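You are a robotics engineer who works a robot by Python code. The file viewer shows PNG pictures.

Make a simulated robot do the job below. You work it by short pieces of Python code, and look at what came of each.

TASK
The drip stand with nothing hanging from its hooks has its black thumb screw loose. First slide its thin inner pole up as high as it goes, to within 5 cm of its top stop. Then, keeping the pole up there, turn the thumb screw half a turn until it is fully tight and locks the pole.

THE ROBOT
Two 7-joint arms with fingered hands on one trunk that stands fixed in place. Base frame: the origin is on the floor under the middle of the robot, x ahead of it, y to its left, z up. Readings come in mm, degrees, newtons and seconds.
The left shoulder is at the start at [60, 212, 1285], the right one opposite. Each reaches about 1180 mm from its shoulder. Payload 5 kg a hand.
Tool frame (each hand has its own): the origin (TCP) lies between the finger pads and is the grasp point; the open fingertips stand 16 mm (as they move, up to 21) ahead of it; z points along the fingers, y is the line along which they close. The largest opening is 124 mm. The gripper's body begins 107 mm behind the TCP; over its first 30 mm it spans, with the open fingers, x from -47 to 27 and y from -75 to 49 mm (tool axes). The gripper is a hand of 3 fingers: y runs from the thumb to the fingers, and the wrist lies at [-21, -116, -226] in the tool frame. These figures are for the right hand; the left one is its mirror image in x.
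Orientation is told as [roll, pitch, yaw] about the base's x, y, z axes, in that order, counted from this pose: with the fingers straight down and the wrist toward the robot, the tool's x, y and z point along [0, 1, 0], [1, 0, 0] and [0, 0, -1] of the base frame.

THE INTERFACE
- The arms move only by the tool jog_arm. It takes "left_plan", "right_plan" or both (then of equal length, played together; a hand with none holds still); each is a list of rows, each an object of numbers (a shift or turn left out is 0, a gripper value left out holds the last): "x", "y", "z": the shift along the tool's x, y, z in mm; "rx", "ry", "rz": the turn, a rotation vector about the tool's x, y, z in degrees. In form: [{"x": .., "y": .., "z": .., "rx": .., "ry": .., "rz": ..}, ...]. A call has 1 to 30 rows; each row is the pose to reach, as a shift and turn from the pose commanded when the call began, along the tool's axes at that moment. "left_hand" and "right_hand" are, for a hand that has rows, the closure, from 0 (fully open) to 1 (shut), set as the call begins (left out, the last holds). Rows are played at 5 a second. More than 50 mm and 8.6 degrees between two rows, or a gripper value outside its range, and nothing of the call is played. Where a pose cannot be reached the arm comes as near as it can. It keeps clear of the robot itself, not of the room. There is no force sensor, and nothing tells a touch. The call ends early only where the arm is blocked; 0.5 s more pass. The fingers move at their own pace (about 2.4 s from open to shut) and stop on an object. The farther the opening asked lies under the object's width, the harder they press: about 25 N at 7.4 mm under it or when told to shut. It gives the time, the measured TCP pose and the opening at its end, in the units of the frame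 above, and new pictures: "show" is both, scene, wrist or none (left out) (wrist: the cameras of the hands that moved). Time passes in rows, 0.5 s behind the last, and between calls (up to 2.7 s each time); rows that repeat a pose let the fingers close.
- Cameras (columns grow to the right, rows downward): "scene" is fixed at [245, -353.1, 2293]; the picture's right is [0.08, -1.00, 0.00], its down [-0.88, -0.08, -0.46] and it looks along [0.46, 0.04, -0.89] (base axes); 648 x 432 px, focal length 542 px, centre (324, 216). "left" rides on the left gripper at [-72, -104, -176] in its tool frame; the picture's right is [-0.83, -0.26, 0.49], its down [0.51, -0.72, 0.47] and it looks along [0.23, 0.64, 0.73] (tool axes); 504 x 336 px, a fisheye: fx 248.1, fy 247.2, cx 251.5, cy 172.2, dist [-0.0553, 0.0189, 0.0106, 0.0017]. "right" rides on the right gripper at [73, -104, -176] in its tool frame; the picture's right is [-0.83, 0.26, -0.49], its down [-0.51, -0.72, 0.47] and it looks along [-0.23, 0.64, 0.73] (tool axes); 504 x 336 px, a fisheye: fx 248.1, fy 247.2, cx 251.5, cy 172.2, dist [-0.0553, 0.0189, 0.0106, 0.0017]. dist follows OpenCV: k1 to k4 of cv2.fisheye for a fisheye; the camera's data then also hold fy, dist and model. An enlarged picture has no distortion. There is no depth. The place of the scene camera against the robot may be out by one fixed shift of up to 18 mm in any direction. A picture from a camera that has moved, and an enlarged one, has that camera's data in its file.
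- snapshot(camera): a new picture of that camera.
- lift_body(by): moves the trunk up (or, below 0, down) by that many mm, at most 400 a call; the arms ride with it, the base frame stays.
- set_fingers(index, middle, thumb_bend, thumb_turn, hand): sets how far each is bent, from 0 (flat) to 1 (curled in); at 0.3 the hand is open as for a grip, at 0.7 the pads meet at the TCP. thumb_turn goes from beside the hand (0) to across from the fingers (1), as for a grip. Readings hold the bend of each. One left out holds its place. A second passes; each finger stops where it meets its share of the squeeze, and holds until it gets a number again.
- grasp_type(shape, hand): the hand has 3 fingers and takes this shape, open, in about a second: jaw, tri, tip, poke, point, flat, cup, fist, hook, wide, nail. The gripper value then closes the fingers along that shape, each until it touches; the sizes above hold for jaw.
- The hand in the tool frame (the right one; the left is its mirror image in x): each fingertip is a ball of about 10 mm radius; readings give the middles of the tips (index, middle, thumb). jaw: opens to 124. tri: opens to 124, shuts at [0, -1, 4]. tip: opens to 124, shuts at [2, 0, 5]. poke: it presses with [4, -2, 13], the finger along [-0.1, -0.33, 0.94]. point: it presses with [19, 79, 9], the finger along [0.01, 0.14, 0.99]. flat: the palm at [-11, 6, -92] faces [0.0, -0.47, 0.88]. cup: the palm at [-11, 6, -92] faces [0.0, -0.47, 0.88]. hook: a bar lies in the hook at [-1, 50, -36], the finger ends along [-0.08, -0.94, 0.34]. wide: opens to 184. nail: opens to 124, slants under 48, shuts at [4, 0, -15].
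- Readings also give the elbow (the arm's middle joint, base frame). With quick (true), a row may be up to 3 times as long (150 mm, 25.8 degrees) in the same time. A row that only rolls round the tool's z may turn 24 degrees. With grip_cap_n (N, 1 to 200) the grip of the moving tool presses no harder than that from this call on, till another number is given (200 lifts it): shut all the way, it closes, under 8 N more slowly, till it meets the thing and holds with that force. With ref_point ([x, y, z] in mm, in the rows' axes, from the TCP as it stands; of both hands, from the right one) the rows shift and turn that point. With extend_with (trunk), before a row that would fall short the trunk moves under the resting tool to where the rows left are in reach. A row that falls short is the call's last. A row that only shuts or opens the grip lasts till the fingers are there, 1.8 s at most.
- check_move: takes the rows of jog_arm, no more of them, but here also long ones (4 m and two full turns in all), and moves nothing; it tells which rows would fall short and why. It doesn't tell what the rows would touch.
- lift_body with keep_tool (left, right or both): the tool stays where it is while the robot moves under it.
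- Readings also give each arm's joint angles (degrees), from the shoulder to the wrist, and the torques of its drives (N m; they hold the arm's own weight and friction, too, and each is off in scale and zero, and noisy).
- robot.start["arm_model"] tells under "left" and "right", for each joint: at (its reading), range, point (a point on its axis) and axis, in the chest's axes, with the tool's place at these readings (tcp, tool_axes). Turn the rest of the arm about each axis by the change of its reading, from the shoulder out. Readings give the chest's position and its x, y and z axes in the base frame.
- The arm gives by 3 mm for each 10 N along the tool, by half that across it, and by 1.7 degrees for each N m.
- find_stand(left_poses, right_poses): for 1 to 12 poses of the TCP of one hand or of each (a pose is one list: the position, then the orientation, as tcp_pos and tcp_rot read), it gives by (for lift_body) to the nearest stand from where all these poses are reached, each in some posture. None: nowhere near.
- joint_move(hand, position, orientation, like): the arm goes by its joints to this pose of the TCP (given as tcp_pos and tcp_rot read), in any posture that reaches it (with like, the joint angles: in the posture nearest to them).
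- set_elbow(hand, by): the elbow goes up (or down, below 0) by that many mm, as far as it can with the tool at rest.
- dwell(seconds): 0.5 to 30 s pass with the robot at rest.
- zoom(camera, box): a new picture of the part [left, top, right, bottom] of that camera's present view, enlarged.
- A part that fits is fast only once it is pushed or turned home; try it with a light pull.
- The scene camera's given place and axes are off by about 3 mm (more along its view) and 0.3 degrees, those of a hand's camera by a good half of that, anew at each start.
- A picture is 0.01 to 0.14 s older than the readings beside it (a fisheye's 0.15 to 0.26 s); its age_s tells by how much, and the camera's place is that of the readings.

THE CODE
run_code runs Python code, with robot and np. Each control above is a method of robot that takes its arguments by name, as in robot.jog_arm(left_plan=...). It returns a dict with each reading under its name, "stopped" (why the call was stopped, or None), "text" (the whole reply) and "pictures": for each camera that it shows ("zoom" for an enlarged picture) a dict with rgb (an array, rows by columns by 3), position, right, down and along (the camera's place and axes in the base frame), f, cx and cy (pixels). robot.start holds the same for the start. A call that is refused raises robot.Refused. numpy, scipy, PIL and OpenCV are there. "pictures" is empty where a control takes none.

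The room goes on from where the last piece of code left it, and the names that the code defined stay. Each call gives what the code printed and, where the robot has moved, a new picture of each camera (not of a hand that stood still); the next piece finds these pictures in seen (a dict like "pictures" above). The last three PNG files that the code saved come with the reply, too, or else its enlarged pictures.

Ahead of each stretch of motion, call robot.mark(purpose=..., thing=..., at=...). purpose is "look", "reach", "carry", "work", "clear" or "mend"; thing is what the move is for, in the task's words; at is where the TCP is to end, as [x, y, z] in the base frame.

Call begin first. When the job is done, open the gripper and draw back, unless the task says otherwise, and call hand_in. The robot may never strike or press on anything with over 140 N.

Request:
begin()

```text
The code runs in /workdir/runs/start0.
clock: 0.0
left_tcp_pos: [508.0, 11.0, 1637.6]
left_tcp_rot: [0.0, 0.0, 0.0]
left_opening: 123.6
left_shape: jaw
left_bend: [0.3, 0.3, 0.3, 0.97]
left_fingertips: [[-9.4, 70.7, 3.9], [15.8, 71.0, 5.0], [0.1, -72.2, 2.3]]
left_joint angles: [157.1, 26.1, -67.6, 92.1, -81.9, 115.2, -110.8]
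left_joint torques: [27.75, 0.05, 8.97, -5.6, -1.46, -0.5, 0.29]
left_elbow: [366.9, 389.3, 1604.6]
right_tcp_pos: [465.2, -636.8, 1681.7]
right_tcp_rot: [0.0, -0.1, -0.1]
right_opening: 123.8
right_shape: jaw
right_bend: [0.3, 0.3, 0.3, 0.97]
right_fingertips: [[8.6, 70.9, 4.2], [-16.0, 71.7, 4.8], [-0.2, -72.5, 1.6]]
right_joint angles: [24.4, 122.2, 43.0, 63.9, 112.3, -103.2, -2.7]
right_joint torques: [12.41, 31.45, 11.58, -8.28, 0.38, 1.32, 0.49]
right_elbow: [78.6, -604.8, 1561.3]
trunk travel left (down, up): [-475.0, 88.0]
chest position: [41.1, 0.8, 1292.5]
chest axes: [[0.9209, 0.0002, -0.3898], [-0.0002, 1.0, 0.0], [0.3898, 0.0001, 0.9209]]
at 0 s; pictures: scene, right, left
```

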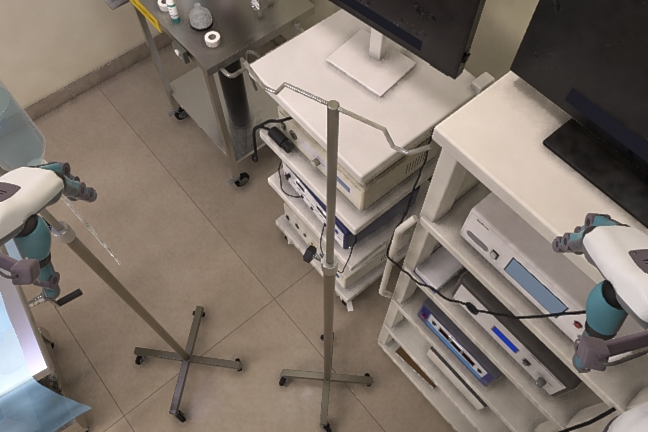

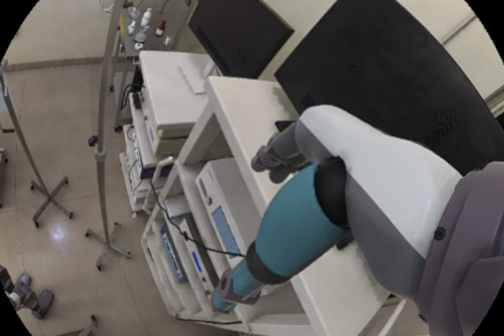

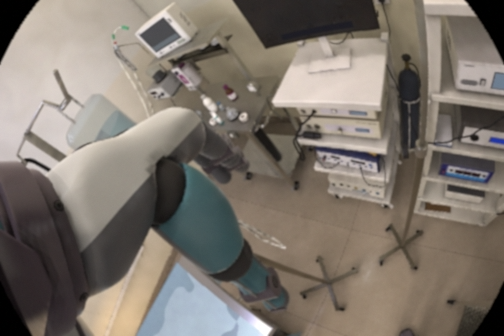

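```python
import json
from PIL import Image
print(robot.start.keys())
for k,v in robot.start.items():
    if k not in('pictures','text'): print(k, v)
for c,p in robot.start['pictures'].items():
    print(c,{k:v for k,v in p.items() if k!='rgb'})
z1=robot.zoom(camera='scene',box=[270,215,378,287])
z2=robot.zoom(camera='scene',box=[220,40,460,200])
z3=robot.zoom(camera='scene',box=[240,312,420,432])
for z in (z1,z2,z3):
    print({k:v for k,v in z['pictures']['zoom'].items() if k!='rgb'})
```

```text
dict_keys(['stopped', 'text', 'clock', 'left_tcp_pos', 'left_tcp_rot', 'left_opening', 'left_shape', 'left_bend', 'left_fingertips', 'left_joint angles', 'left_joint torques', 'left_elbow', 'right_tcp_pos', 'right_tcp_rot', 'right_opening', 'right_shape', 'right_bend', 'right_fingertips', 'right_joint angles', 'right_joint torques', 'right_elbow', 'trunk travel left (down, up)', 'chest position', 'chest axes', 'pictures', 'arm_model'])
stopped None
clock 0.0
left_tcp_pos [508.0, 11.0, 1637.6]
left_tcp_rot [0.0, 0.0, 0.0]
left_opening 123.6
left_shape jaw
left_bend [0.3, 0.3, 0.3, 0.97]
left_fingertips [[-9.4, 70.7, 3.9], [15.8, 71.0, 5.0], [0.1, -72.2, 2.3]]
left_joint angles [157.1, 26.1, -67.6, 92.1, -81.9, 115.2, -110.8]
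left_joint torques [27.75, 0.05, 8.97, -5.6, -1.46, -0.5, 0.29]
left_elbow [366.9, 389.3, 1604.6]
right_tcp_pos [465.2, -636.8, 1681.7]
right_tcp_rot [0.0, -0.1, -0.1]
right_opening 123.8
right_shape jaw
right_bend [0.3, 0.3, 0.3, 0.97]
right_fingertips [[8.6, 70.9, 4.2], [-16.0, 71.7, 4.8], [-0.2, -72.5, 1.6]]
right_joint angles [24.4, 122.2, 43.0, 63.9, 112.3, -103.2, -2.7]
right_joint torques [12.41, 31.45, 11.58, -8.28, 0.38, 1.32, 0.49]
right_elbow [78.6, -604.8, 1561.3]
trunk travel left (down, up) [-475.0, 88.0]
chest position [41.1, 0.8, 1292.5]
chest axes [[0.9209, 0.0002, -0.3898], [-0.0002, 1.0, 0.0], [0.3898, 0.0001, 0.9209]]
arm_model {'left': {'at': [157.12, 26.09, -67.56, 92.13, -81.86, 115.16, -110.84], 'range': [[-66.0, 170.0], [-23.0, 147.0], [-147.0, 147.0], [2.0, 144.0], [-164.0, 164.0], [-115.0, 115.0], [-172.0, 172.0]], 'point': [[20.0, 127.9, 0.0], [20.0, 211.7, 0.0], [70.1, 274.8, 118.7], [180.1, 392.3, 414.6], [163.2, 287.5, 514.5], [101.1, 33.5, 662.2], [148.7, 33.5, 634.6]], 'axis': [[0.0, -1.0, 0.0], [-0.9213, 0.0, 0.3888], [-0.3492, -0.4398, -0.8274], [0.9168, -0.3429, -0.2047], [0.2065, 0.8459, -0.4918], [0.4681, 0.356, 0.8088], [-0.8655, -0.0001, 0.5009]], 'slides': [False, False, False, False, False, False, False], 'tcp': [295.7, 12.1, 499.7], 'tool_axes': [[-0.0002, 1.0, -0.0001], [0.9209, 0.0002, 0.3898], [0.3898, -0.0001, -0.9209]]}, 'right': {'at': [24.39, 122.16, 42.96, 63.87, 112.26, -103.24, -2.73], 'range': [[-66.0, 170.0], [-23.0, 147.0], [-147.0, 147.0], [2.0, 144.0], [-164.0, 164.0], [-115.0, 115.0], [-172.0, 172.0]], 'point': [[20.0, -128.0, 0.0], [20.0, -211.7, 0.0], [-11.6, -333.2, 69.6], [-69.8, -603.7, 261.6], [-43.1, -643.4, 399.4], [43.3, -657.5, 686.6], [90.9, -657.6, 659.1]], 'axis': [[0.0, -1.0, 0.0], [-0.9107, 0.0, -0.413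], [-0.2199, -0.8465, 0.4848], [-0.8765, 0.3896, 0.2827], [0.2876, -0.0471, 0.9566], [-0.0253, -0.9988, -0.0416], [0.8661, -0.0011, -0.4999]], 'slides': [False, False, False, False, False, False, False], 'tcp': [238.0, -636.4, 524.3], 'tool_axes': [[0.0015, 1.0, 0.0004], [0.9204, -0.0015, 0.3909], [0.3909, -0.0002, -0.9204]]}}
scene {'position': array([ 245. , -353.1, 2293. ]), 'right': array([ 0.0849, -0.9964,  0.    ]), 'down': array([-0.8833, -0.0752, -0.4628]), 'along': array([ 0.4611,  0.0393, -0.8865]), 'f': 542.4, 'cx': 324.0, 'cy': 216.0, 'age_s': 0.026}
right {'position': array([ 360.7, -563.5, 1859.2]), 'right': array([ 0.2589, -0.8306,  0.4931]), 'down': array([-0.723 , -0.5052, -0.4713]), 'along': array([ 0.6405, -0.2344, -0.7312]), 'f': 248.1, 'cx': 251.5, 'cy': 172.2, 'fy': 247.2, 'dist': array([-0.0553,  0.0189,  0.0106,  0.0017]), 'model': 'fisheye', 'age_s': 0.206}
left {'position': array([ 404.2,  -60.6, 1815. ]), 'right': array([-0.2611, -0.8308, -0.4917]), 'down': array([-0.7223,  0.506 , -0.4715]), 'along': array([ 0.6405,  0.232 , -0.7322]), 'f': 248.1, 'cx': 251.5, 'cy': 172.2, 'fy': 247.2, 'dist': array([-0.0553,  0.0189,  0.0106,  0.0017]), 'model': 'fisheye', 'age_s': 0.206}
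{'position': array([ 245. , -353.1, 2293. ]), 'right': array([ 0.0849, -0.9964,  0.    ]), 'down': array([-0.8833, -0.0752, -0.4628]), 'along': array([ 0.4611,  0.0393, -0.8865]), 'f': 3254.2, 'cx': 324.0, 'cy': 6.0, 'age_s': 0.026}
{'position': array([ 245. , -353.1, 2293. ]), 'right': array([ 0.0849, -0.9964,  0.    ]), 'down': array([-0.8833, -0.0752, -0.4628]), 'along': array([ 0.4611,  0.0393, -0.8865]), 'f': 1464.4, 'cx': 280.8, 'cy': 475.2, 'age_s': 0.026}
{'position': array([ 245. , -353.1, 2293. ]), 'right': array([ 0.0849, -0.9964,  0.    ]), 'down': array([-0.8833, -0.0752, -0.4628]), 'along': array([ 0.4611,  0.0393, -0.8865]), 'f': 1952.5, 'cx': 302.4, 'cy': -345.6, 'age_s': 0.026}
at 0 s; pictures: 002_zoom.png, 003_zoom.png, 004_zoom.png
```

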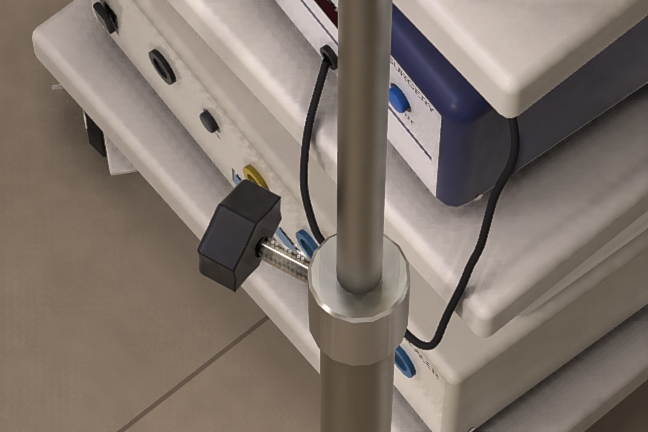

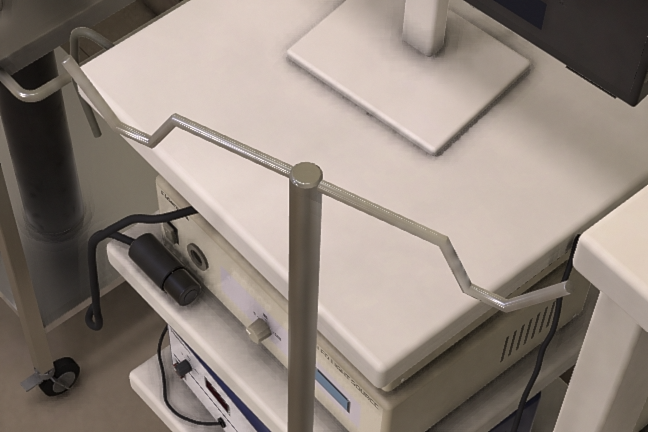

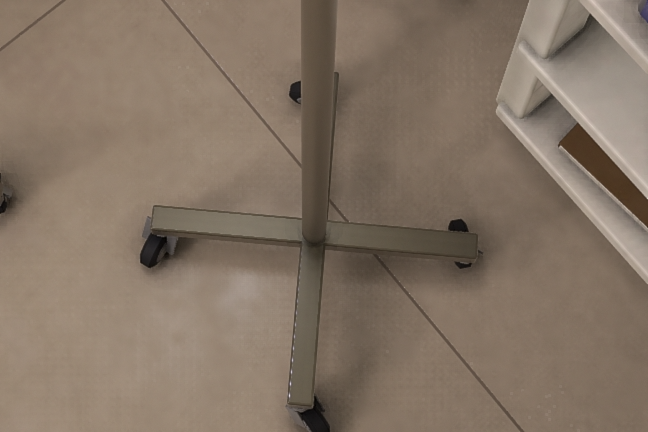

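```python
Z={}
Z['s_knob']=z1['pictures']['zoom'];Z['s_top']=z2['pictures']['zoom'];Z['s_base']=z3['pictures']['zoom']
for n,c,b in [('r_knob','right',[60,120,141,174]),('l_knob','left',[370,40,460,160]),('r_base','right',[60,210,150,280])]:
    Z[n]=robot.zoom(camera=c,box=b)['pictures']['zoom']
    print(n,{k:v for k,v in Z[n].items() if k!='rgb'},Z[n]['rgb'].shape)
```

```text
r_knob {'position': array([ 360.7, -563.5, 1859.2]), 'right': array([ 0.2589, -0.8306,  0.4931]), 'down': array([-0.723 , -0.5052, -0.4713]), 'along': array([ 0.6405, -0.2344, -0.7312]), 'f': 912.7, 'cx': 944.7, 'cy': 376.6, 'age_s': 0.206} (504, 504, 3)
l_knob {'position': array([ 404.2,  -60.6, 1815. ]), 'right': array([-0.2611, -0.8308, -0.4917]), 'down': array([-0.7223,  0.506 , -0.4715]), 'along': array([ 0.6405,  0.232 , -0.7322]), 'f': 595.0, 'cx': -312.8, 'cy': 527.8, 'age_s': 0.206} (504, 504, 3)
r_base {'position': array([ 360.7, -563.5, 1859.2]), 'right': array([ 0.2589, -0.8306,  0.4931]), 'down': array([-0.723 , -0.5052, -0.4713]), 'along': array([ 0.6405, -0.2344, -0.7312]), 'f': 743.1, 'cx': 832.5, 'cy': -44.8, 'age_s': 0.206} (504, 504, 3)
at 0 s; pictures: 005_zoom.png, 006_zoom.png, 007_zoom.png
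```

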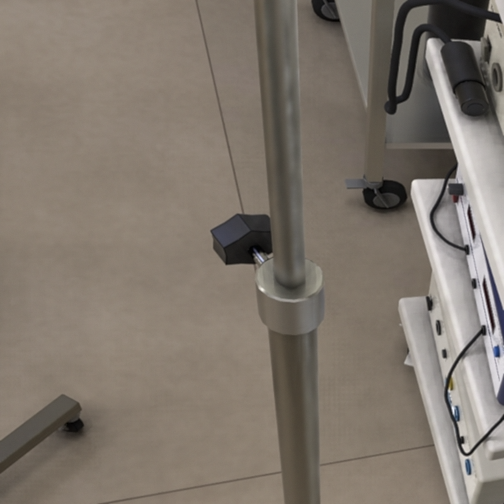

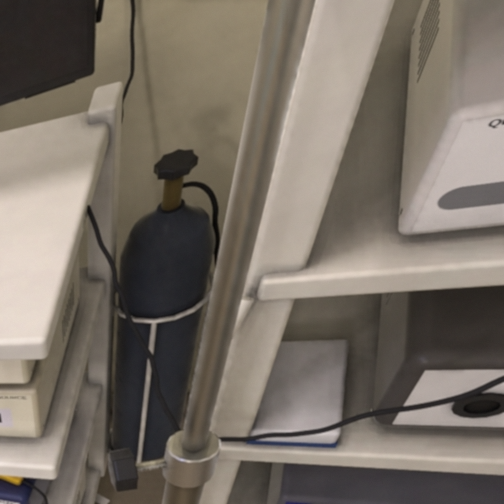

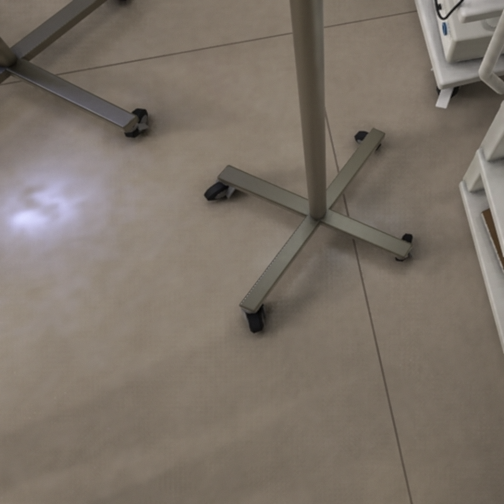

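```python
def ray(p,u,v):
    if p.get('model')=='fisheye':
        import cv2
        K=np.array([[p['f'],0,p['cx']],[0,p['fy'],p['cy']],[0,0,1.]])
        xy=cv2.fisheye.undistortPoints(np.array([[[u,v]]],float),K,np.array(p['dist']))[0,0]
        d=p['along']+xy[0]*p['right']+xy[1]*p['down']
    else:
        d=p['along']+(u-p['cx'])/p['f']*p['right']+(v-p['cy'])/p['f']*p['down']
    return np.array(p['position'],float),d/np.linalg.norm(d)
def tri(obs):
    A=np.zeros((3,3));b=np.zeros(3);R=[]
    for p,u,v in obs:
        o,d=ray(p,u,v);M=np.eye(3)-np.outer(d,d);A+=M;b+=M@o;R.append((o,M))
    x=np.linalg.solve(A,b)
    return x,[round(float(np.linalg.norm(M@(x-o))),1) for o,M in R]
def proj(p,X):
    d=np.array(X,float)-p['position'];x,y,z=d@p['right'],d@p['down'],d@p['along']
    if p.get('model')=='fisheye':
        r=np.hypot(x,y);th=np.arctan2(r,z);k=p['dist'];td=th*(1+k[0]*th**2+k[1]*th**4+k[2]*th**6+k[3]*th**8)
        return p['cx']+p['f']*td*x/r,p['cy']+p['fy']*td*y/r
    return p['cx']+p['f']*x/z,p['cy']+p['f']*y/z
def atz(p,u,v,z):
    o,d=ray(p,u,v);return o+d*(z-o[2])/d[2]
print('collar top',tri([(Z['s_knob'],358,275),(Z['r_knob'],289,278),(Z['l_knob'],194,446)]))
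print('base',tri([(Z['s_base'],313,237),(Z['r_base'],317,212)]))
print('knob',tri([(Z['s_knob'],240,235),(Z['r_knob'],242,239),(Z['l_knob'],124,470)]))
for n,c,b in [('r_knob2','right',[82,128,118,164]),('l_knob2','left',[388,135,428,175]),('l_top','left',[330,0,504,90])]:
    Z[n]=robot.zoom(camera=c,box=b)['pictures']['zoom']
    print(n,{k:v for k,v in Z[n].items() if k!='rgb'},Z[n]['rgb'].shape)
```

```text
collar top (array([ 663.42194231, -329.18174771, 1279.27850023]), [7.4, 3.7, 3.8])
base (array([ 658.49787251, -329.59821278,  135.2108688 ]), [3.5, 3.5])
knob (array([ 682.30372597, -286.31725874, 1260.84875139]), [7.6, 4.5, 3.2])
r_knob2 {'position': array([ 360.7, -563.5, 1859.2]), 'right': array([ 0.2589, -0.8306,  0.4931]), 'down': array([-0.723 , -0.5052, -0.4713]), 'along': array([ 0.6405, -0.2344, -0.7312]), 'f': 1880.2, 'cx': 1624.2, 'cy': 496.8, 'age_s': 0.206} (504, 504, 3)
l_knob2 {'position': array([ 404.2,  -60.6, 1815. ]), 'right': array([-0.2611, -0.8308, -0.4917]), 'down': array([-0.7223,  0.506 , -0.4715]), 'along': array([ 0.6405,  0.232 , -0.7322]), 'f': 1829.0, 'cx': -1143.5, 'cy': 413.1, 'age_s': 0.206} (504, 504, 3)
l_top {'position': array([ 404.2,  -60.6, 1815. ]), 'right': array([-0.2611, -0.8308, -0.4917]), 'down': array([-0.7223,  0.506 , -0.4715]), 'along': array([ 0.6405,  0.232 , -0.7322]), 'f': 280.0, 'cx': -96.7, 'cy': 600.3, 'age_s': 0.206} (504, 504, 3)
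at 0 s; pictures: 008_zoom.png, 009_zoom.png, 010_zoom.png
```

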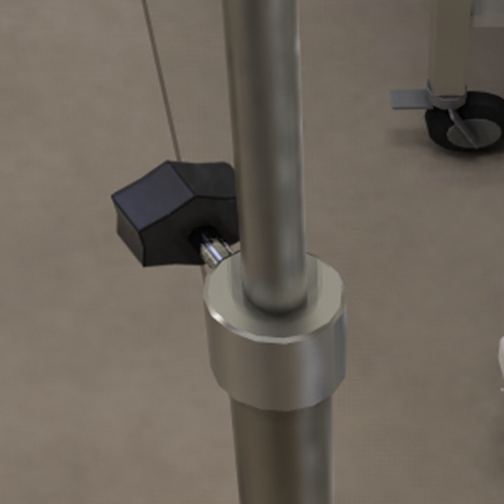

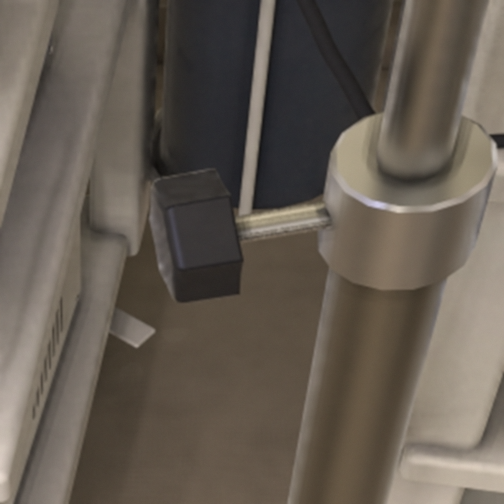

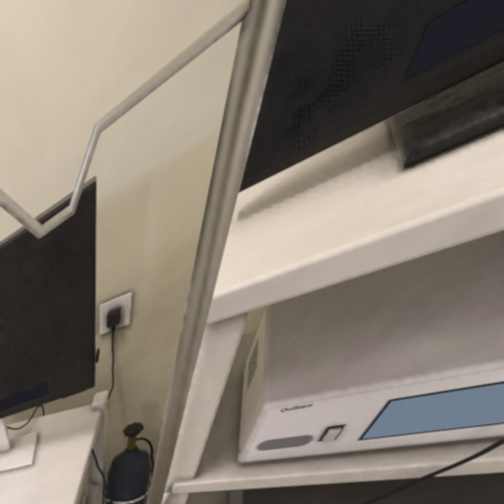

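```python
print('collar top hands',tri([(Z['r_knob2'],275,296),(Z['l_knob2'],413,160)]))
print('collar scene', proj(Z['s_knob'],tri([(Z['r_knob2'],275,296),(Z['l_knob2'],413,160)])[0]))
print('hook bend',tri([(Z['s_top'],175,120),(Z['l_top'],98,127)]), tri([(Z['s_top'],152,143),(Z['l_top'],73,210)]))
for n,c,b in [('s_left','scene',[0,60,240,432]),('l_mid','left',[150,100,400,336]),('r_left','right',[0,0,180,240])]:
    Z[n]=robot.zoom(camera=c,box=b)['pictures']['zoom']
    print(n,{k:v for k,v in Z[n].items() if k!='rgb'},Z[n]['rgb'].shape)
```

```text
collar top hands (array([ 659.97875362, -330.05479431, 1278.14727764]), [0.5, 0.5])
collar scene (np.float64(360.5661217421287), np.float64(308.1685594246157))
hook bend (array([ 696.10007161, -266.97813792, 1768.36283159]), [2.3, 2.3]) (array([ 702.91520187, -253.72091765, 1742.24409244]), [2.9, 2.9])
s_left {'position': array([ 245. , -353.1, 2293. ]), 'right': array([ 0.0849, -0.9964,  0.    ]), 'down': array([-0.8833, -0.0752, -0.4628]), 'along': array([ 0.4611,  0.0393, -0.8865]), 'f': 629.8, 'cx': 376.3, 'cy': 181.2, 'age_s': 0.026} (432, 648, 3)
l_mid {'position': array([ 404.2,  -60.6, 1815. ]), 'right': array([-0.2611, -0.8308, -0.4917]), 'down': array([-0.7223,  0.506 , -0.4715]), 'along': array([ 0.6405,  0.232 , -0.7322]), 'f': 356.6, 'cx': 192.0, 'cy': 142.4, 'age_s': 0.206} (504, 504, 3)
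r_left {'position': array([ 360.7, -563.5, 1859.2]), 'right': array([ 0.2589, -0.8306,  0.4931]), 'down': array([-0.723 , -0.5052, -0.4713]), 'along': array([ 0.6405, -0.2344, -0.7312]), 'f': 192.2, 'cx': 411.9, 'cy': 411.9, 'age_s': 0.206} (504, 504, 3)
at 0 s; pictures: 011_zoom.png, 012_zoom.png, 013_zoom.png
```

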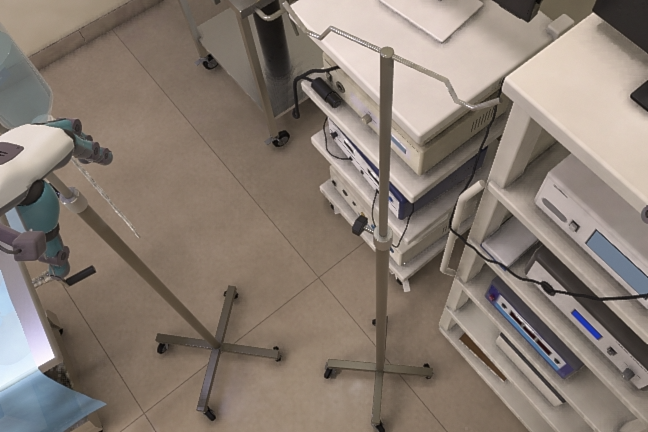

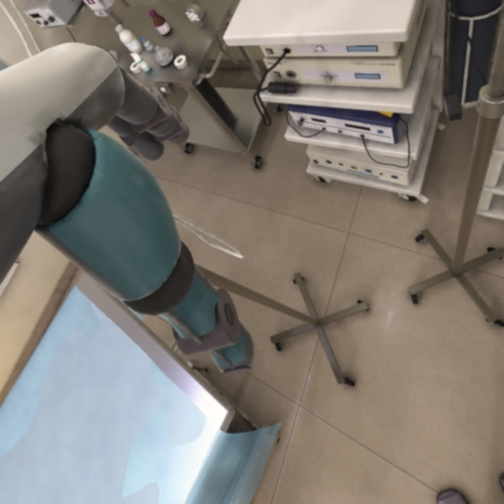

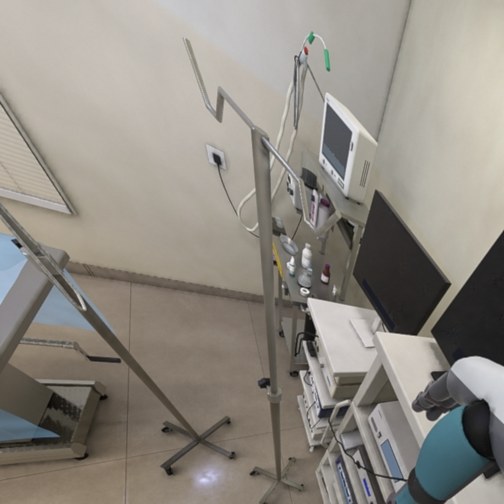

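```python
S0=robot.start['pictures']
print('other base',tri([(Z['s_left'],218,346),(Z['l_mid'],319,322),(Z['r_left'],197,438)]))
print('tube end',tri([(Z['s_left'],139,236),(Z['l_mid'],243,257)]), )
print('top',tri([(Z['s_top'],306,175),(Z['r_left'],259,132)]))
print('hook far tip',tri([(Z['s_top'],62,52),(Z['r_left'],186,39)]), 'near',tri([(Z['s_top'],570,288),(Z['r_left'],314,192)]))
print('cart L top corner',tri([(Z['s_left'],419,144),(S0['left'],385,112)]))
print('cart R top corner',tri([(S0['scene'],434,128),(S0['right'],208,77)]))
for z in (1280,1500,1700,1800): 
    print(z,atz(S0['scene'],63,233,z), atz(S0['scene'],20,140,z))
for n,c,b in [('s_o','scene',[0,70,180,290]),('l_o','left',[0,40,200,240]),('r_o','right',[0,50,70,230])]:
    Z[n]=robot.zoom(camera=c,box=b)['pictures']['zoom']
    print(n,{k:v for k,v in Z[n].items() if k!='rgb'},Z[n]['rgb'].shape)
```

```text
other base (array([670.67086564, 206.99102325, 203.4979734 ]), [6.8, 7.9, 1.4])
tube end (array([ 631.61834725,  103.25006935, 1252.79991792]), [8.2, 8.2])
top (array([ 667.09529274, -326.84848647, 1770.7864359 ]), [2.5, 2.5])
hook far tip (array([ 722.8826748 , -208.35732476, 1778.41556655]), [2.8, 2.8]) near (array([ 597.8110934 , -436.51619888, 1786.99564878]), [9.3, 9.3])
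cart L top corner (array([ 939.03072272, -388.56750983, 1122.55753952]), [11.6, 11.6])
cart R top corner (array([ 830.59414896, -494.59003188, 1528.02036579]), [0.6, 0.6])
1280 [ 686.35743454  227.49459601 1280.        ] [ 907.40439882  396.84996814 1280.        ]
1500 [ 590.50488213  101.40297595 1500.        ] [ 763.54559552  233.97830675 1500.        ]
1700 [ 503.36619811  -13.22576956 1700.        ] [ 632.76486525   85.91316003 1700.        ]
1800 [ 459.7968561   -70.54014232 1800.        ] [ 567.37450012   11.88058667 1800.        ]
s_o {'position': array([ 245. , -353.1, 2293. ]), 'right': array([ 0.0849, -0.9964,  0.    ]), 'down': array([-0.8833, -0.0752, -0.4628]), 'along': array([ 0.4611,  0.0393, -0.8865]), 'f': 1065.0, 'cx': 636.2, 'cy': 286.7, 'age_s': 0.026} (432, 648, 3)
l_o {'position': array([ 404.2,  -60.6, 1815. ]), 'right': array([-0.2611, -0.8308, -0.4917]), 'down': array([-0.7223,  0.506 , -0.4715]), 'along': array([ 0.6405,  0.232 , -0.7322]), 'f': 192.2, 'cx': 411.9, 'cy': 411.9, 'age_s': 0.206} (504, 504, 3)
r_o {'position': array([ 360.7, -563.5, 1859.2]), 'right': array([ 0.2589, -0.8306,  0.4931]), 'down': array([-0.723 , -0.5052, -0.4713]), 'along': array([ 0.6405, -0.2344, -0.7312]), 'f': 197.9, 'cx': 424.1, 'cy': 424.1, 'age_s': 0.206} (504, 504, 3)
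at 0 s; pictures: 014_zoom.png, 015_zoom.png, 016_zoom.png
```

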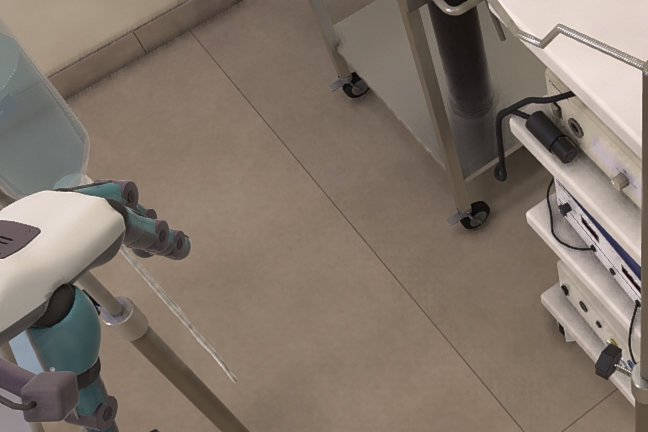

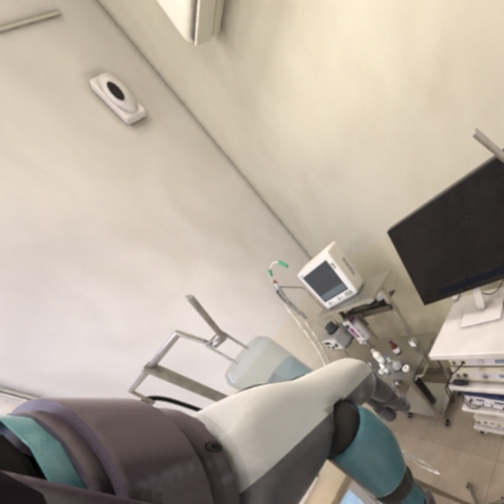

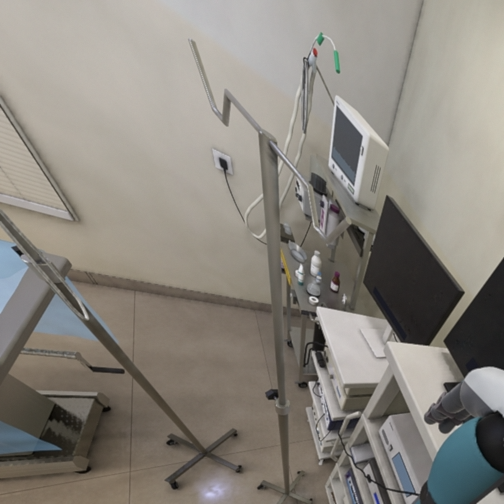

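```python
import cv2
def crop(p,box,s,name,gamma=0.55,pts=None,lines=None,grid=20):
    im=p['rgb'][box[1]:box[3],box[0]:box[2]].astype(float)/255
    im=(im**gamma*255).astype(np.uint8)
    im=cv2.resize(im,None,fx=s,fy=s,interpolation=cv2.INTER_CUBIC)
    f=lambda u,v:(int(round((u-box[0]+.5)*s)),int(round((v-box[1]+.5)*s)))
    if grid:
      for u in range((box[0]//grid+1)*grid,box[2],grid):
        cv2.line(im,(f(u,0)[0],0),(f(u,0)[0],8),(255,255,0),1);cv2.putText(im,str(u),(f(u,0)[0]-10,20),0,.35,(255,255,0),1)
      for v in range((box[1]//grid+1)*grid,box[3],grid):
        cv2.line(im,(0,f(0,v)[1]),(8,f(0,v)[1]),(255,255,0),1);cv2.putText(im,str(v),(10,f(0,v)[1]+4),0,.35,(255,255,0),1)
    for a,b in (lines or []): cv2.line(im,f(*a),f(*b),(0,255,0),1,cv2.LINE_AA)
    for q in (pts or []): cv2.circle(im,f(*q),3,(255,0,0),1)
    Image.fromarray(im).save(name)
crop(Z['s_knob'],[180,160,340,310],5,'a.png')
crop(Z['r_knob2'],[100,140,260,290],5,'b.png')
crop(Z['l_knob2'],[130,160,290,310],5,'c.png')
```

```text
at 0 s; pictures: a.png, b.png, c.png
```

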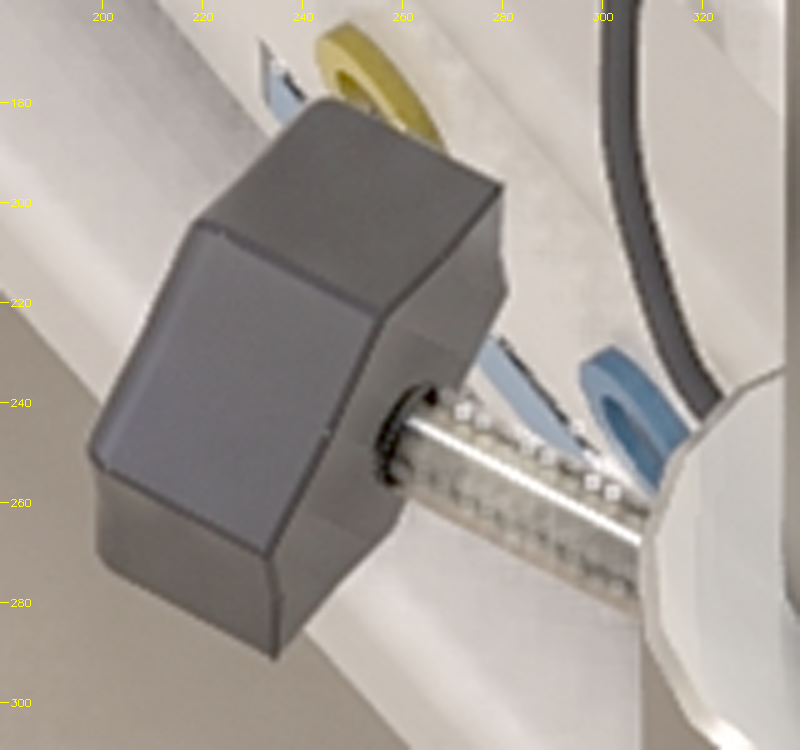

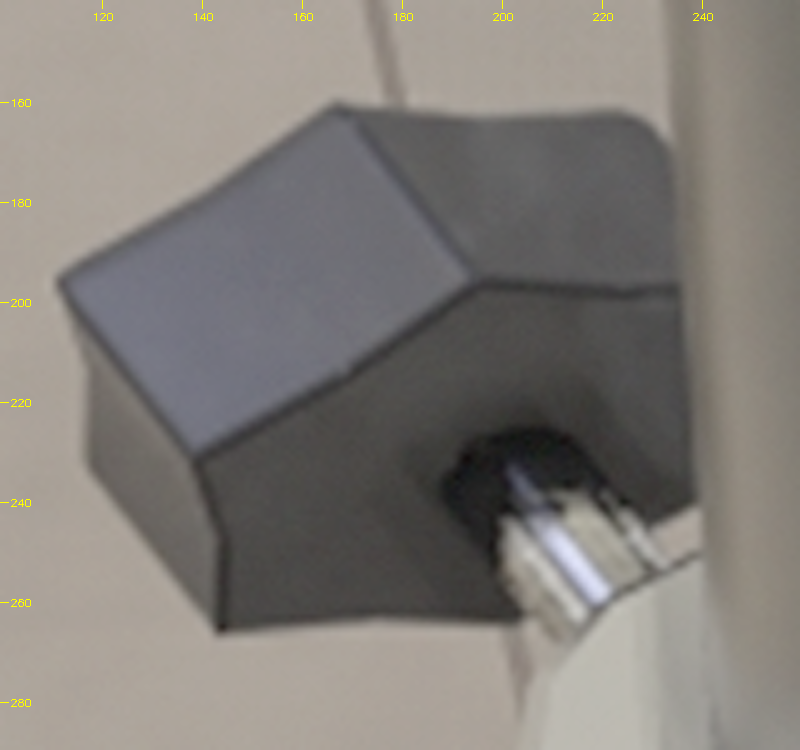

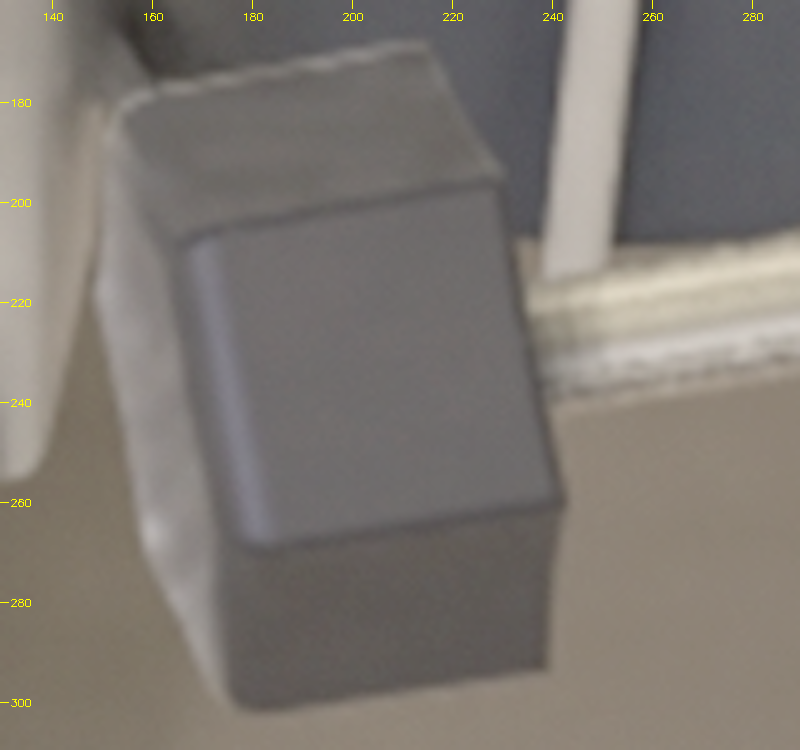

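```python
from scipy.optimize import least_squares
from scipy.spatial.transform import Rotation as Rot
def kpt(q,k,outer):
    px,py,zk,phi,r1,r2,R,psi=q[:8]
    u=np.array([np.cos(np.radians(phi)),np.sin(np.radians(phi)),0]);w=np.array([-u[1],u[0],0]) # w: toward robot side
    a=np.radians(psi+60*k)
    return np.array([px,py,zk])+u*(r2 if outer else r1)+R*(np.cos(a)*np.array([0,0,1])+np.sin(a)*w)
obs={'s_knob':[(-1,0,280,196.5),(0,0,255.5,222.5),(1,0,233,270.5),(2,0,234.5,291.5),(-2,0,281,217),(-1,1,243,179),(0,1,219,204),(1,1,197.5,250.5),(2,1,199.5,271.5)],
'r_knob2':[(0,0,195,196),(1,0,139,231),(2,0,143,265.5),(0,1,166.5,160.5),(1,1,111,195.5),(2,1,117,232),(-1,1,226,162)],
'l_knob2':[(-1,0,215,168),(0,0,229.5,194.5),(1,0,242.5,259.5),(2,0,239,293),(-1,1,155,179),(0,1,165,208),(1,1,177,269),(2,1,177,302)]}
col={'s_knob':(358.5,275),'r_knob2':(275,296),'l_knob2':(413,160)}
def res(q):
    r=[]
    for n in obs:
        p=dict(Z[n]); 
        if n=='s_knob': p['position']=p['position']+q[9:12]
        for k,o,u,v in obs[n]: r+=list(np.array(proj(p,kpt(q,k,o)))-[u,v])
        r+=list(np.array(proj(p,[q[0],q[1],q[8]]))-col[n])
    return np.r_[r,q[9:12]/10]
f=least_squares(res,[660,-330,1260,66,40,55,18,0,1278,0,0,0]);Q=f.x
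print(Q.round(1),np.abs(f.fun).max(),np.sqrt((f.fun**2).mean()))
SS=Q[9:12]
def sc(p):
    p=dict(p);p['position']=p['position']+SS;return p
print('top',tri([(sc(Z['s_top']),306,175),(Z['r_left'],259,132)]))
print('base',tri([(sc(Z['s_base']),313,237),(Z['r_base'],317,212)]))
print('other base',tri([(sc(Z['s_left']),218,346),(Z['l_mid'],319,322),(Z['r_left'],197,438)]))
for n,c,b in [('r_o2','right',[0,60,50,130]),('l_o2','left',[225,205,305,265]),('s_o2','scene',[30,180,150,280])]:
    Z[n]=robot.zoom(camera=c,box=b)['pictures']['zoom']
```

```text
[ 6.602e+02 -3.301e+02  1.258e+03  6.480e+01  4.040e+01  5.490e+01
  1.830e+01  3.000e-01  1.278e+03 -1.330e+01 -1.600e+00  3.900e+00] 2.770540533656458 0.9885212801353481
top (array([ 659.30378158, -329.94738306, 1771.28992394]), [0.2, 0.2])
base (array([ 653.33296713, -330.03930303,  129.28729812]), [2.7, 2.7])
other base (array([667.8617363 , 208.87963454, 196.32015771]), [1.3, 3.9, 5.0])
at 0 s; pictures: 017_zoom.png, 018_zoom.png, 019_zoom.png
```

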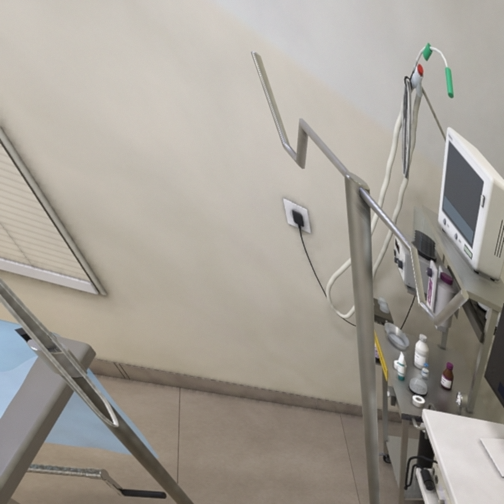

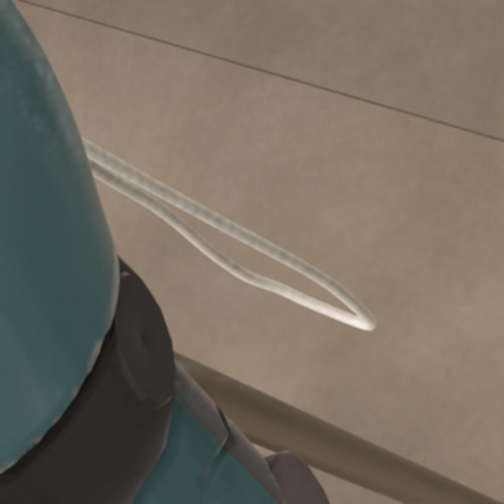

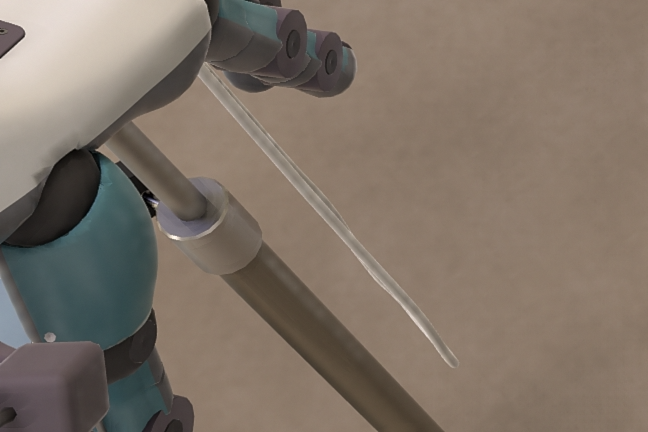

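```python
np.set_printoptions(suppress=True,precision=1,linewidth=160)
print('tube end',tri([(sc(Z['s_o2']),455,366),(Z['l_o2'],373,325),(Z['r_o2'],115,425)]))
print('other collar',atz(sc(Z['s_o2']),190,210,1278))
AM=robot.start['arm_model']
def Rtool(rpy):
    R0=np.array([[0,1,0],[1,0,0],[0,0,-1.]]).T
    return Rot.from_euler('xyz',rpy,degrees=True).as_matrix()@R0
def rpy_of(R):
    R0=np.array([[0,1,0],[1,0,0],[0,0,-1.]]).T
    return Rot.from_matrix(R@R0.T).as_euler('xyz',degrees=True)
def fk(h,q,st):
    m=AM[h];C=np.array(st['chest axes']).T;c=np.array(st['chest position'])
    R=np.eye(3);t=np.zeros(3);P=[];A=[]
    for i in range(7):
        p=np.array(m['point'][i]);a=np.array(m['axis'][i]);a=a/np.linalg.norm(a)
        P.append(C@(R@p+t)+c);A.append(C@R@a)
        Ri=Rot.from_rotvec(a*np.radians(q[i]-m['at'][i])).as_matrix()
        t=R@(p-Ri@p)+t;R=R@Ri
    return C@(R@np.array(m['tcp'])+t)+c, C@R@np.array(m['tool_axes']).T,np.array(P),np.array(A)
st=robot.start
for h in('left','right'):
    x=fk(h,st[h+'_joint angles'],st);print(x[0],rpy_of(x[1]));print(x[2])
def ik(h,pos,R,q0,st,elb=None,w=0.002):
    m=AM[h];lo,hi=np.array(m['range']).T
    def r(q):
        p,Rm,P,A=fk(h,q,st)
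        e=np.r_[p-pos,np.degrees(Rot.from_matrix(Rm@R.T).as_rotvec())*3,(q-q0)*w]
        if elb is not None: e=np.r_[e,(P[3]-elb)*0.005]
        return e
    f=least_squares(r,np.clip(q0,lo+.1,hi-.1),bounds=(lo,hi))
    return f.x,np.linalg.norm(f.fun[:6])
phi=np.radians(Q[3]);U=np.array([np.cos(phi),np.sin(phi),0]);W=np.array([-U[1],U[0],0]);UP=np.array([0,0,1.])
POLE=np.array([Q[0],Q[1],0]);KN=np.array([Q[0],Q[1],Q[2]])+U*(Q[4]+Q[5])/2
print(KN)
def Rknob(a):
    # a: angle of the wrist/thumb side from up toward the robot side
    a=np.radians(a);y=-(np.cos(a)*UP+np.sin(a)*W);z=-U
    return np.array([np.cross(y,z),y,z]).T
rng=np.random.default_rng(0)
lo,hi=np.array(AM['left']['range']).T
for a in(-30,30,90,150,210):
    sols=[]
    for i in range(25):
        q,e=ik('left',KN,Rknob(a),rng.uniform(lo,hi),st)
        if e<1: sols.append(np.r_[q,fk('left',q,st)[2][3]])
    print(a,len(sols),'wrist',KN+Rknob(a)@[21,-116,-226]); 
    for s in sorted(sols,key=lambda s:s[-1]): print('   ',s.round(0))
```

```text
tube end (array([ 625.5,  101.9, 1253.6]), [0.8, 1.9, 2.4])
other collar [ 684.9  240.8 1278. ]
[ 508.8   13.4 1637.2] [-0.   0.   0.1]
[[  59.5  128.7 1284.7]
 [  59.5  212.5 1284.7]
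 [ 151.9  275.6 1374.4]
 [ 368.6  393.2 1604. ]
 [ 392.2  288.5 1702.5]
 [ 393.    34.5 1862.8]
 [ 426.    34.6 1818.8]]
[ 464.8 -634.7 1683.2] [-0.  -0.1 -0. ]
[[  59.5 -127.2 1284.7]
 [  59.6 -210.9 1284.7]
 [  57.6 -332.3 1361.2]
 [  78.8 -602.7 1560.9]
 [ 157.1 -642.2 1677.5]
 [ 348.5 -655.9 1908.4]
 [ 381.7 -656.  1864.6]]
[ 680.5 -286.9 1258. ]
-30 11 wrist [ 812.7  -99.3 1369. ]
    [  90.  -10.  -27.   64.  -86.  115.  -25.  502.  110. 1131.]
    [  90.  -10.  -27.   64.  -86.  115.  -25.  502.  110. 1131.]
    [  90.  -10.  -27.   64.   94. -115.  155.  502.  110. 1131.]
    [ 105.    5.  -63.   64.  -52.   94.  -33.  536.  219. 1233.]
    [ 110.    7.  -73.   64.  -43.   89.  -37.  538.  234. 1270.]
    [ 110.    7.  -74.   64.  -42.   89.  -38.  539.  236. 1274.]
    [ 111.    7.  -76.   64.  -40.   88.  -39.  539.  238. 1281.]
    [ 114.    8.  -80.   64.  144.  -87.  139.  538.  241. 1298.]
    [ 123.    8.  -97.   64.  -21.   82.  -49.  532.  243. 1364.]
    [ 140.    0. -131.   64.   15.   81.  -70.  495.  187. 1485.]
    [ 141.   -0. -132.   64. -164.  -81.  109.  493.  184. 1488.]
30 14 wrist [ 707.7  -50.  1348. ]
    [  74.  -14.  -18.   90.   62. -101.  109.  442.   90. 1022.]
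    [  72.  -23.   -8.   90.   50. -110.  103.  414.   21. 1024.]
    [  75.  -11.  -21.   90. -115.   98.  -69.  449.  109. 1025.]
    [  78.   -5.  -28.   90. -108.   91.  -67.  468.  158. 1039.]
    [  94.   13.  -55.   90.   96.  -66.  116.  512.  295. 1149.]
    [  95.   14.  -57.   90.  -83.   65.  -64.  514.  299. 1157.]
    [ 103.   18.  -68.   90.  106.  -56.  114.  520.  328. 1214.]
    [ 104.   18.  -70.   90.  108.  -55.  113.  520.  331. 1223.]
    [ 110.   20.  -79.   90.  116.  -48.  110.  521.  344. 1269.]
    [ 110.   20.  -79.   90.  117.  -48.  110.  521.  344. 1270.]
    [ 110.   20.  -79.   90.  -63.   48.  -70.  521.  344. 1272.]
    [ 111.   20.  -80.   90.  -62.   47.  -71.  520.  345. 1277.]
    [ 127.   20. -102.   90.  146.  -35.   93.  508.  343. 1392.]
    [ 151.    7. -137.   90. -145.  -35.   42.  452.  244. 1558.]
90 16 wrist [ 671.7  -33.  1237. ]
    [ 60. -14. -17.  97.  63. -69.  52. 365.  83. 938.]
    [ 61. -12. -18.  97.  65. -66.  53. 371.  98. 939.]
    [ 58. -23.  -9.  97.  57. -77.  47. 341.  21. 947.]
    [ 58. -23.  -9.  97.  57. -77.  47. 341.  21. 947.]
    [ 58. -23.  -9.  97.  57. -77.  47. 341.  21. 947.]
    [ 71.   6. -38.  97.  79. -45.  61. 432. 241. 984.]
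    [  91.   21.  -68.   97.  -79.   18. -118.  490.  356. 1130.]
    [  94.   22.  -72.   97.  105.  -15.   59.  494.  363. 1149.]
    [ 101.   24.  -81.   97.  127.   -8.   44.  503.  374. 1199.]
    [ 104.   24.  -85.   97.  -32.    6. -155.  506.  377. 1221.]
    [ 108.   24.  -89.   97.    3.    5.  172.  508.  378. 1245.]
    [ 109.   24.  -91.   97. -164.   -5.  -20.  509.  378. 1253.]
    [ 112.   24.  -94.   97. -140.   -7.  -42.  510.  377. 1273.]
    [ 112.   24.  -95.   97.   46.    7.  133.  510.  377. 1278.]
    [ 117.   24. -101.   97.   65.   11.  117.  511.  373. 1309.]
    [ 149.    2. -147.   97.  -74.  -52.  -69.  463.  208. 1544.]
150 14 wrist [ 740.6  -65.5 1147. ]
    [ 64.  -9. -25.  81. 120. -54. -37. 393. 126. 951.]
    [ 60. -23.  -7.  81. -81.  70. 149. 351.  22. 955.]
    [ 68.  -1. -35.  81. 134. -47. -44. 419. 181. 969.]
    [  77.    8.  -52.   81.  164.  -40.  -62.  461.  255. 1025.]
    [  78.    9.  -53.   81.  -14.   40.  117.  463.  258. 1029.]
    [  85.   13.  -64.   81.    5.   39.  104.  483.  287. 1073.]
    [  87.   14.  -69.   81.   12.   39.   99.  491.  296. 1093.]
    [  88.   14.  -70.   81.   14.   39.   98.  493.  297. 1097.]
    [  89.   15.  -71.   81. -164.  -40.  -83.  495.  300. 1103.]
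    [  92.   16.  -76.   81.   25.   41.   91.  503.  307. 1128.]
    [ 103.   17.  -92.   81. -134.  -48. -102.  521.  315. 1203.]
    [ 123.   10. -123.   81. -103.  -67. -114.  532.  270. 1347.]
    [ 130.    5. -135.   81.  -91.  -76. -115.  525.  227. 1399.]
    [ 135.   -2. -146.   81.  -81.  -86. -115.  512.  177. 1439.]
210 11 wrist [ 845.6 -114.8 1168. ]
    [  78.  -21.   -9.   52.  -56.  100.   84.  444.   37. 1058.]
    [  78.  -23.   -4.   52.  119. -102.  -95.  439.   23. 1060.]
    [  78.  -23.   -4.   52.  119. -102.  -95.  439.   23. 1060.]
    [  78.  -23.   -4.   52.  119. -102.  -95.  439.   23. 1060.]
    [  80.  -14.  -23.   52.  -42.   95.   79.  463.   81. 1061.]
    [  81.  -11.  -30.   52.  -35.   92.   76.  473.  102. 1068.]
    [  95.    1.  -69.   52.    4.   87.   57.  519.  184. 1151.]
    [ 100.    2.  -81.   52. -164.  -88. -128.  528.  193. 1185.]
    [ 113.    1. -109.   52.   43.   95.   40.  538.  186. 1272.]
    [ 119.   -2. -125.   52. -122. -101. -145.  535.  163. 1318.]
    [ 123.   -6. -135.   52. -112. -106. -148.  530.  141. 1344.]
at 0 s; pictures: none, as the robot has not moved
```

```python
Z['l_bag']=robot.zoom(camera='left',box=[40,60,170,190])['pictures']['zoom']
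def closest_z(p,u,v,xy):
    o,d=ray(p,u,v);t=((np.array(xy)-o[:2])@d[:2])/(d[:2]@d[:2]);return o+t*d
for uv in [(260,338),(230,380),(305,365),(218,342),(177,331),(190,297)]: print(uv,closest_z(Z['l_o'],*uv,[625,102]))
for uv in [(85,170),(88,140),(10,190),(0,30)]: print(uv,closest_z(sc(Z['s_o']),*uv,[625,102]))
def Rpole(az):
    a=np.radians(az);z=np.array([np.cos(a),np.sin(a),0]);x=UP;return np.array([x,np.cross(z,x),z]).T
from scipy.spatial.transform import Slerp
for az in(40,55,70):
    q=np.array(st['right_joint angles']);R0=Rtool(st['right_tcp_rot']);p0=np.array(st['right_tcp_pos'])
    sl=Slerp([0,1],Rot.from_matrix([R0,Rpole(az)]));p1=POLE+UP*1400
    print(az,np.degrees(Rot.from_matrix(Rpole(az)@R0.T).magnitude()))
    for t in np.linspace(0,1,21)[1:]:
        q,e=ik('right',p0+(p1-p0)*t,sl(t).as_matrix(),q,st)
        if round(t*20)%5==0: print('  ',round(t,2),q.round(0),round(e,1),fk('right',q,st)[2][[3,5]].round(0).tolist())
    for z in np.arange(1450,2001,50):
        q,e=ik('right',POLE+UP*z,Rpole(az),q,st)
        if z%200==0: print('  ',z,q.round(0),round(e,1),fk('right',q,st)[2][[3,5]].round(0).tolist())
```

```text
(260, 338) [ 636.8   82.9 1781.4]
(230, 380) [ 604.   124.7 1777.6]
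(305, 365) [ 638.9   78.6 1731.2]
(218, 342) [ 622.5  105.2 1802.9]
(177, 331) [ 616.1  112.9 1826.3]
(190, 297) [ 634.    88.1 1834.6]
(85, 170) [ 637.8   90.3 1636.5]
(88, 140) [ 648.2   79.8 1661.3]
(10, 190) [ 601.2  120.5 1661.9]
(0, 30) [ 647.5   80.6 1780. ]
40 100.21085253949204
   0.25 [ 29. 108.  43.  85. 112. -89.  29.] 0.0 [[67.0, -658.0, 1458.0], [354.0, -633.0, 1795.0]]
   0.5 [ 31.  93.  41. 106. 100. -73.  60.] 0.0 [[79.0, -687.0, 1337.0], [362.0, -582.0, 1662.0]]
   0.75 [ 27.  82.  36. 125.  75. -57.  97.] 0.0 [[92.0, -687.0, 1238.0], [379.0, -499.0, 1518.0]]
   1.0 [ 45.  71.   2. 137.  30. -55. 143.] 0.0 [[149.0, -665.0, 1158.0], [413.0, -386.0, 1379.0]]
   1600 [ 91.  62. -16. 125.  48. -75. 128.] 0.0 [[286.0, -631.0, 1232.0], [413.0, -386.0, 1579.0]]
   1800 [122.  48. -25. 103.  50. -88. 116.] 0.0 [[381.0, -556.0, 1371.0], [413.0, -386.0, 1779.0]]
   2000 [148.  33. -32.  69.  46. -88. 103.] 0.0 [[379.0, -459.0, 1543.0], [413.0, -386.0, 1979.0]]
55 95.13055138282004
   0.25 [ 27. 109.  43.  82. 116. -90.  25.] 0.0 [[73.0, -654.0, 1468.0], [366.0, -645.0, 1800.0]]
   0.5 [ 28.  95.  42. 101. 111. -73.  51.] 0.0 [[80.0, -685.0, 1355.0], [383.0, -610.0, 1669.0]]
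   0.75 [ 24.  83.  38. 118.  94. -52.  80.] 0.0 [[89.0, -688.0, 1249.0], [405.0, -545.0, 1525.0]]
   1.0 [ 34.  73.  13. 130.  52. -36. 125.] 0.0 [[119.0, -671.0, 1163.0], [436.0, -448.0, 1379.0]]
   1600 [ 87.  67. -13. 118.  67. -59. 116.] 0.0 [[247.0, -649.0, 1232.0], [436.0, -448.0, 1579.0]]
   1800 [121.  51. -24.  97.  67. -77. 108.] 0.0 [[362.0, -575.0, 1361.0], [436.0, -448.0, 1779.0]]
   2000 [148.  35. -32.  62.  63. -83.  94.] 0.0 [[369.0, -472.0, 1541.0], [436.0, -448.0, 1979.0]]
70 91.69388795291303
   0.25 [ 25. 111.  43.  79. 120. -92.  22.] 0.0 [[79.0, -649.0, 1479.0], [379.0, -655.0, 1805.0]]
   0.5 [ 24.  98.  42.  95. 121. -74.  43.] 0.0 [[85.0, -681.0, 1378.0], [408.0, -633.0, 1676.0]]
   0.75 [ 20.  87.  38. 110. 116. -51.  60.] 0.0 [[88.0, -690.0, 1282.0], [439.0, -584.0, 1530.0]]
   1.0 [ 11.  87.  27. 121. 104. -14.  81.] 0.0 [[89.0, -689.0, 1267.0], [474.0, -502.0, 1379.0]]
   1600 [ 14. 102.  38. 110. 122. -22.  82.] 0.0 [[106.0, -674.0, 1402.0], [474.0, -502.0, 1579.0]]
   1800 [ 11. 118.  51.  89. 138. -34.  77.] 0.0 [[134.0, -621.0, 1521.0], [474.0, -502.0, 1779.0]]
   2000 [  5. 138.  61.  52. 149. -53.  70.] 0.0 [[194.0, -509.0, 1635.0], [474.0, -502.0, 1979.0]]
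at 0 s; pictures: 020_zoom.png
```

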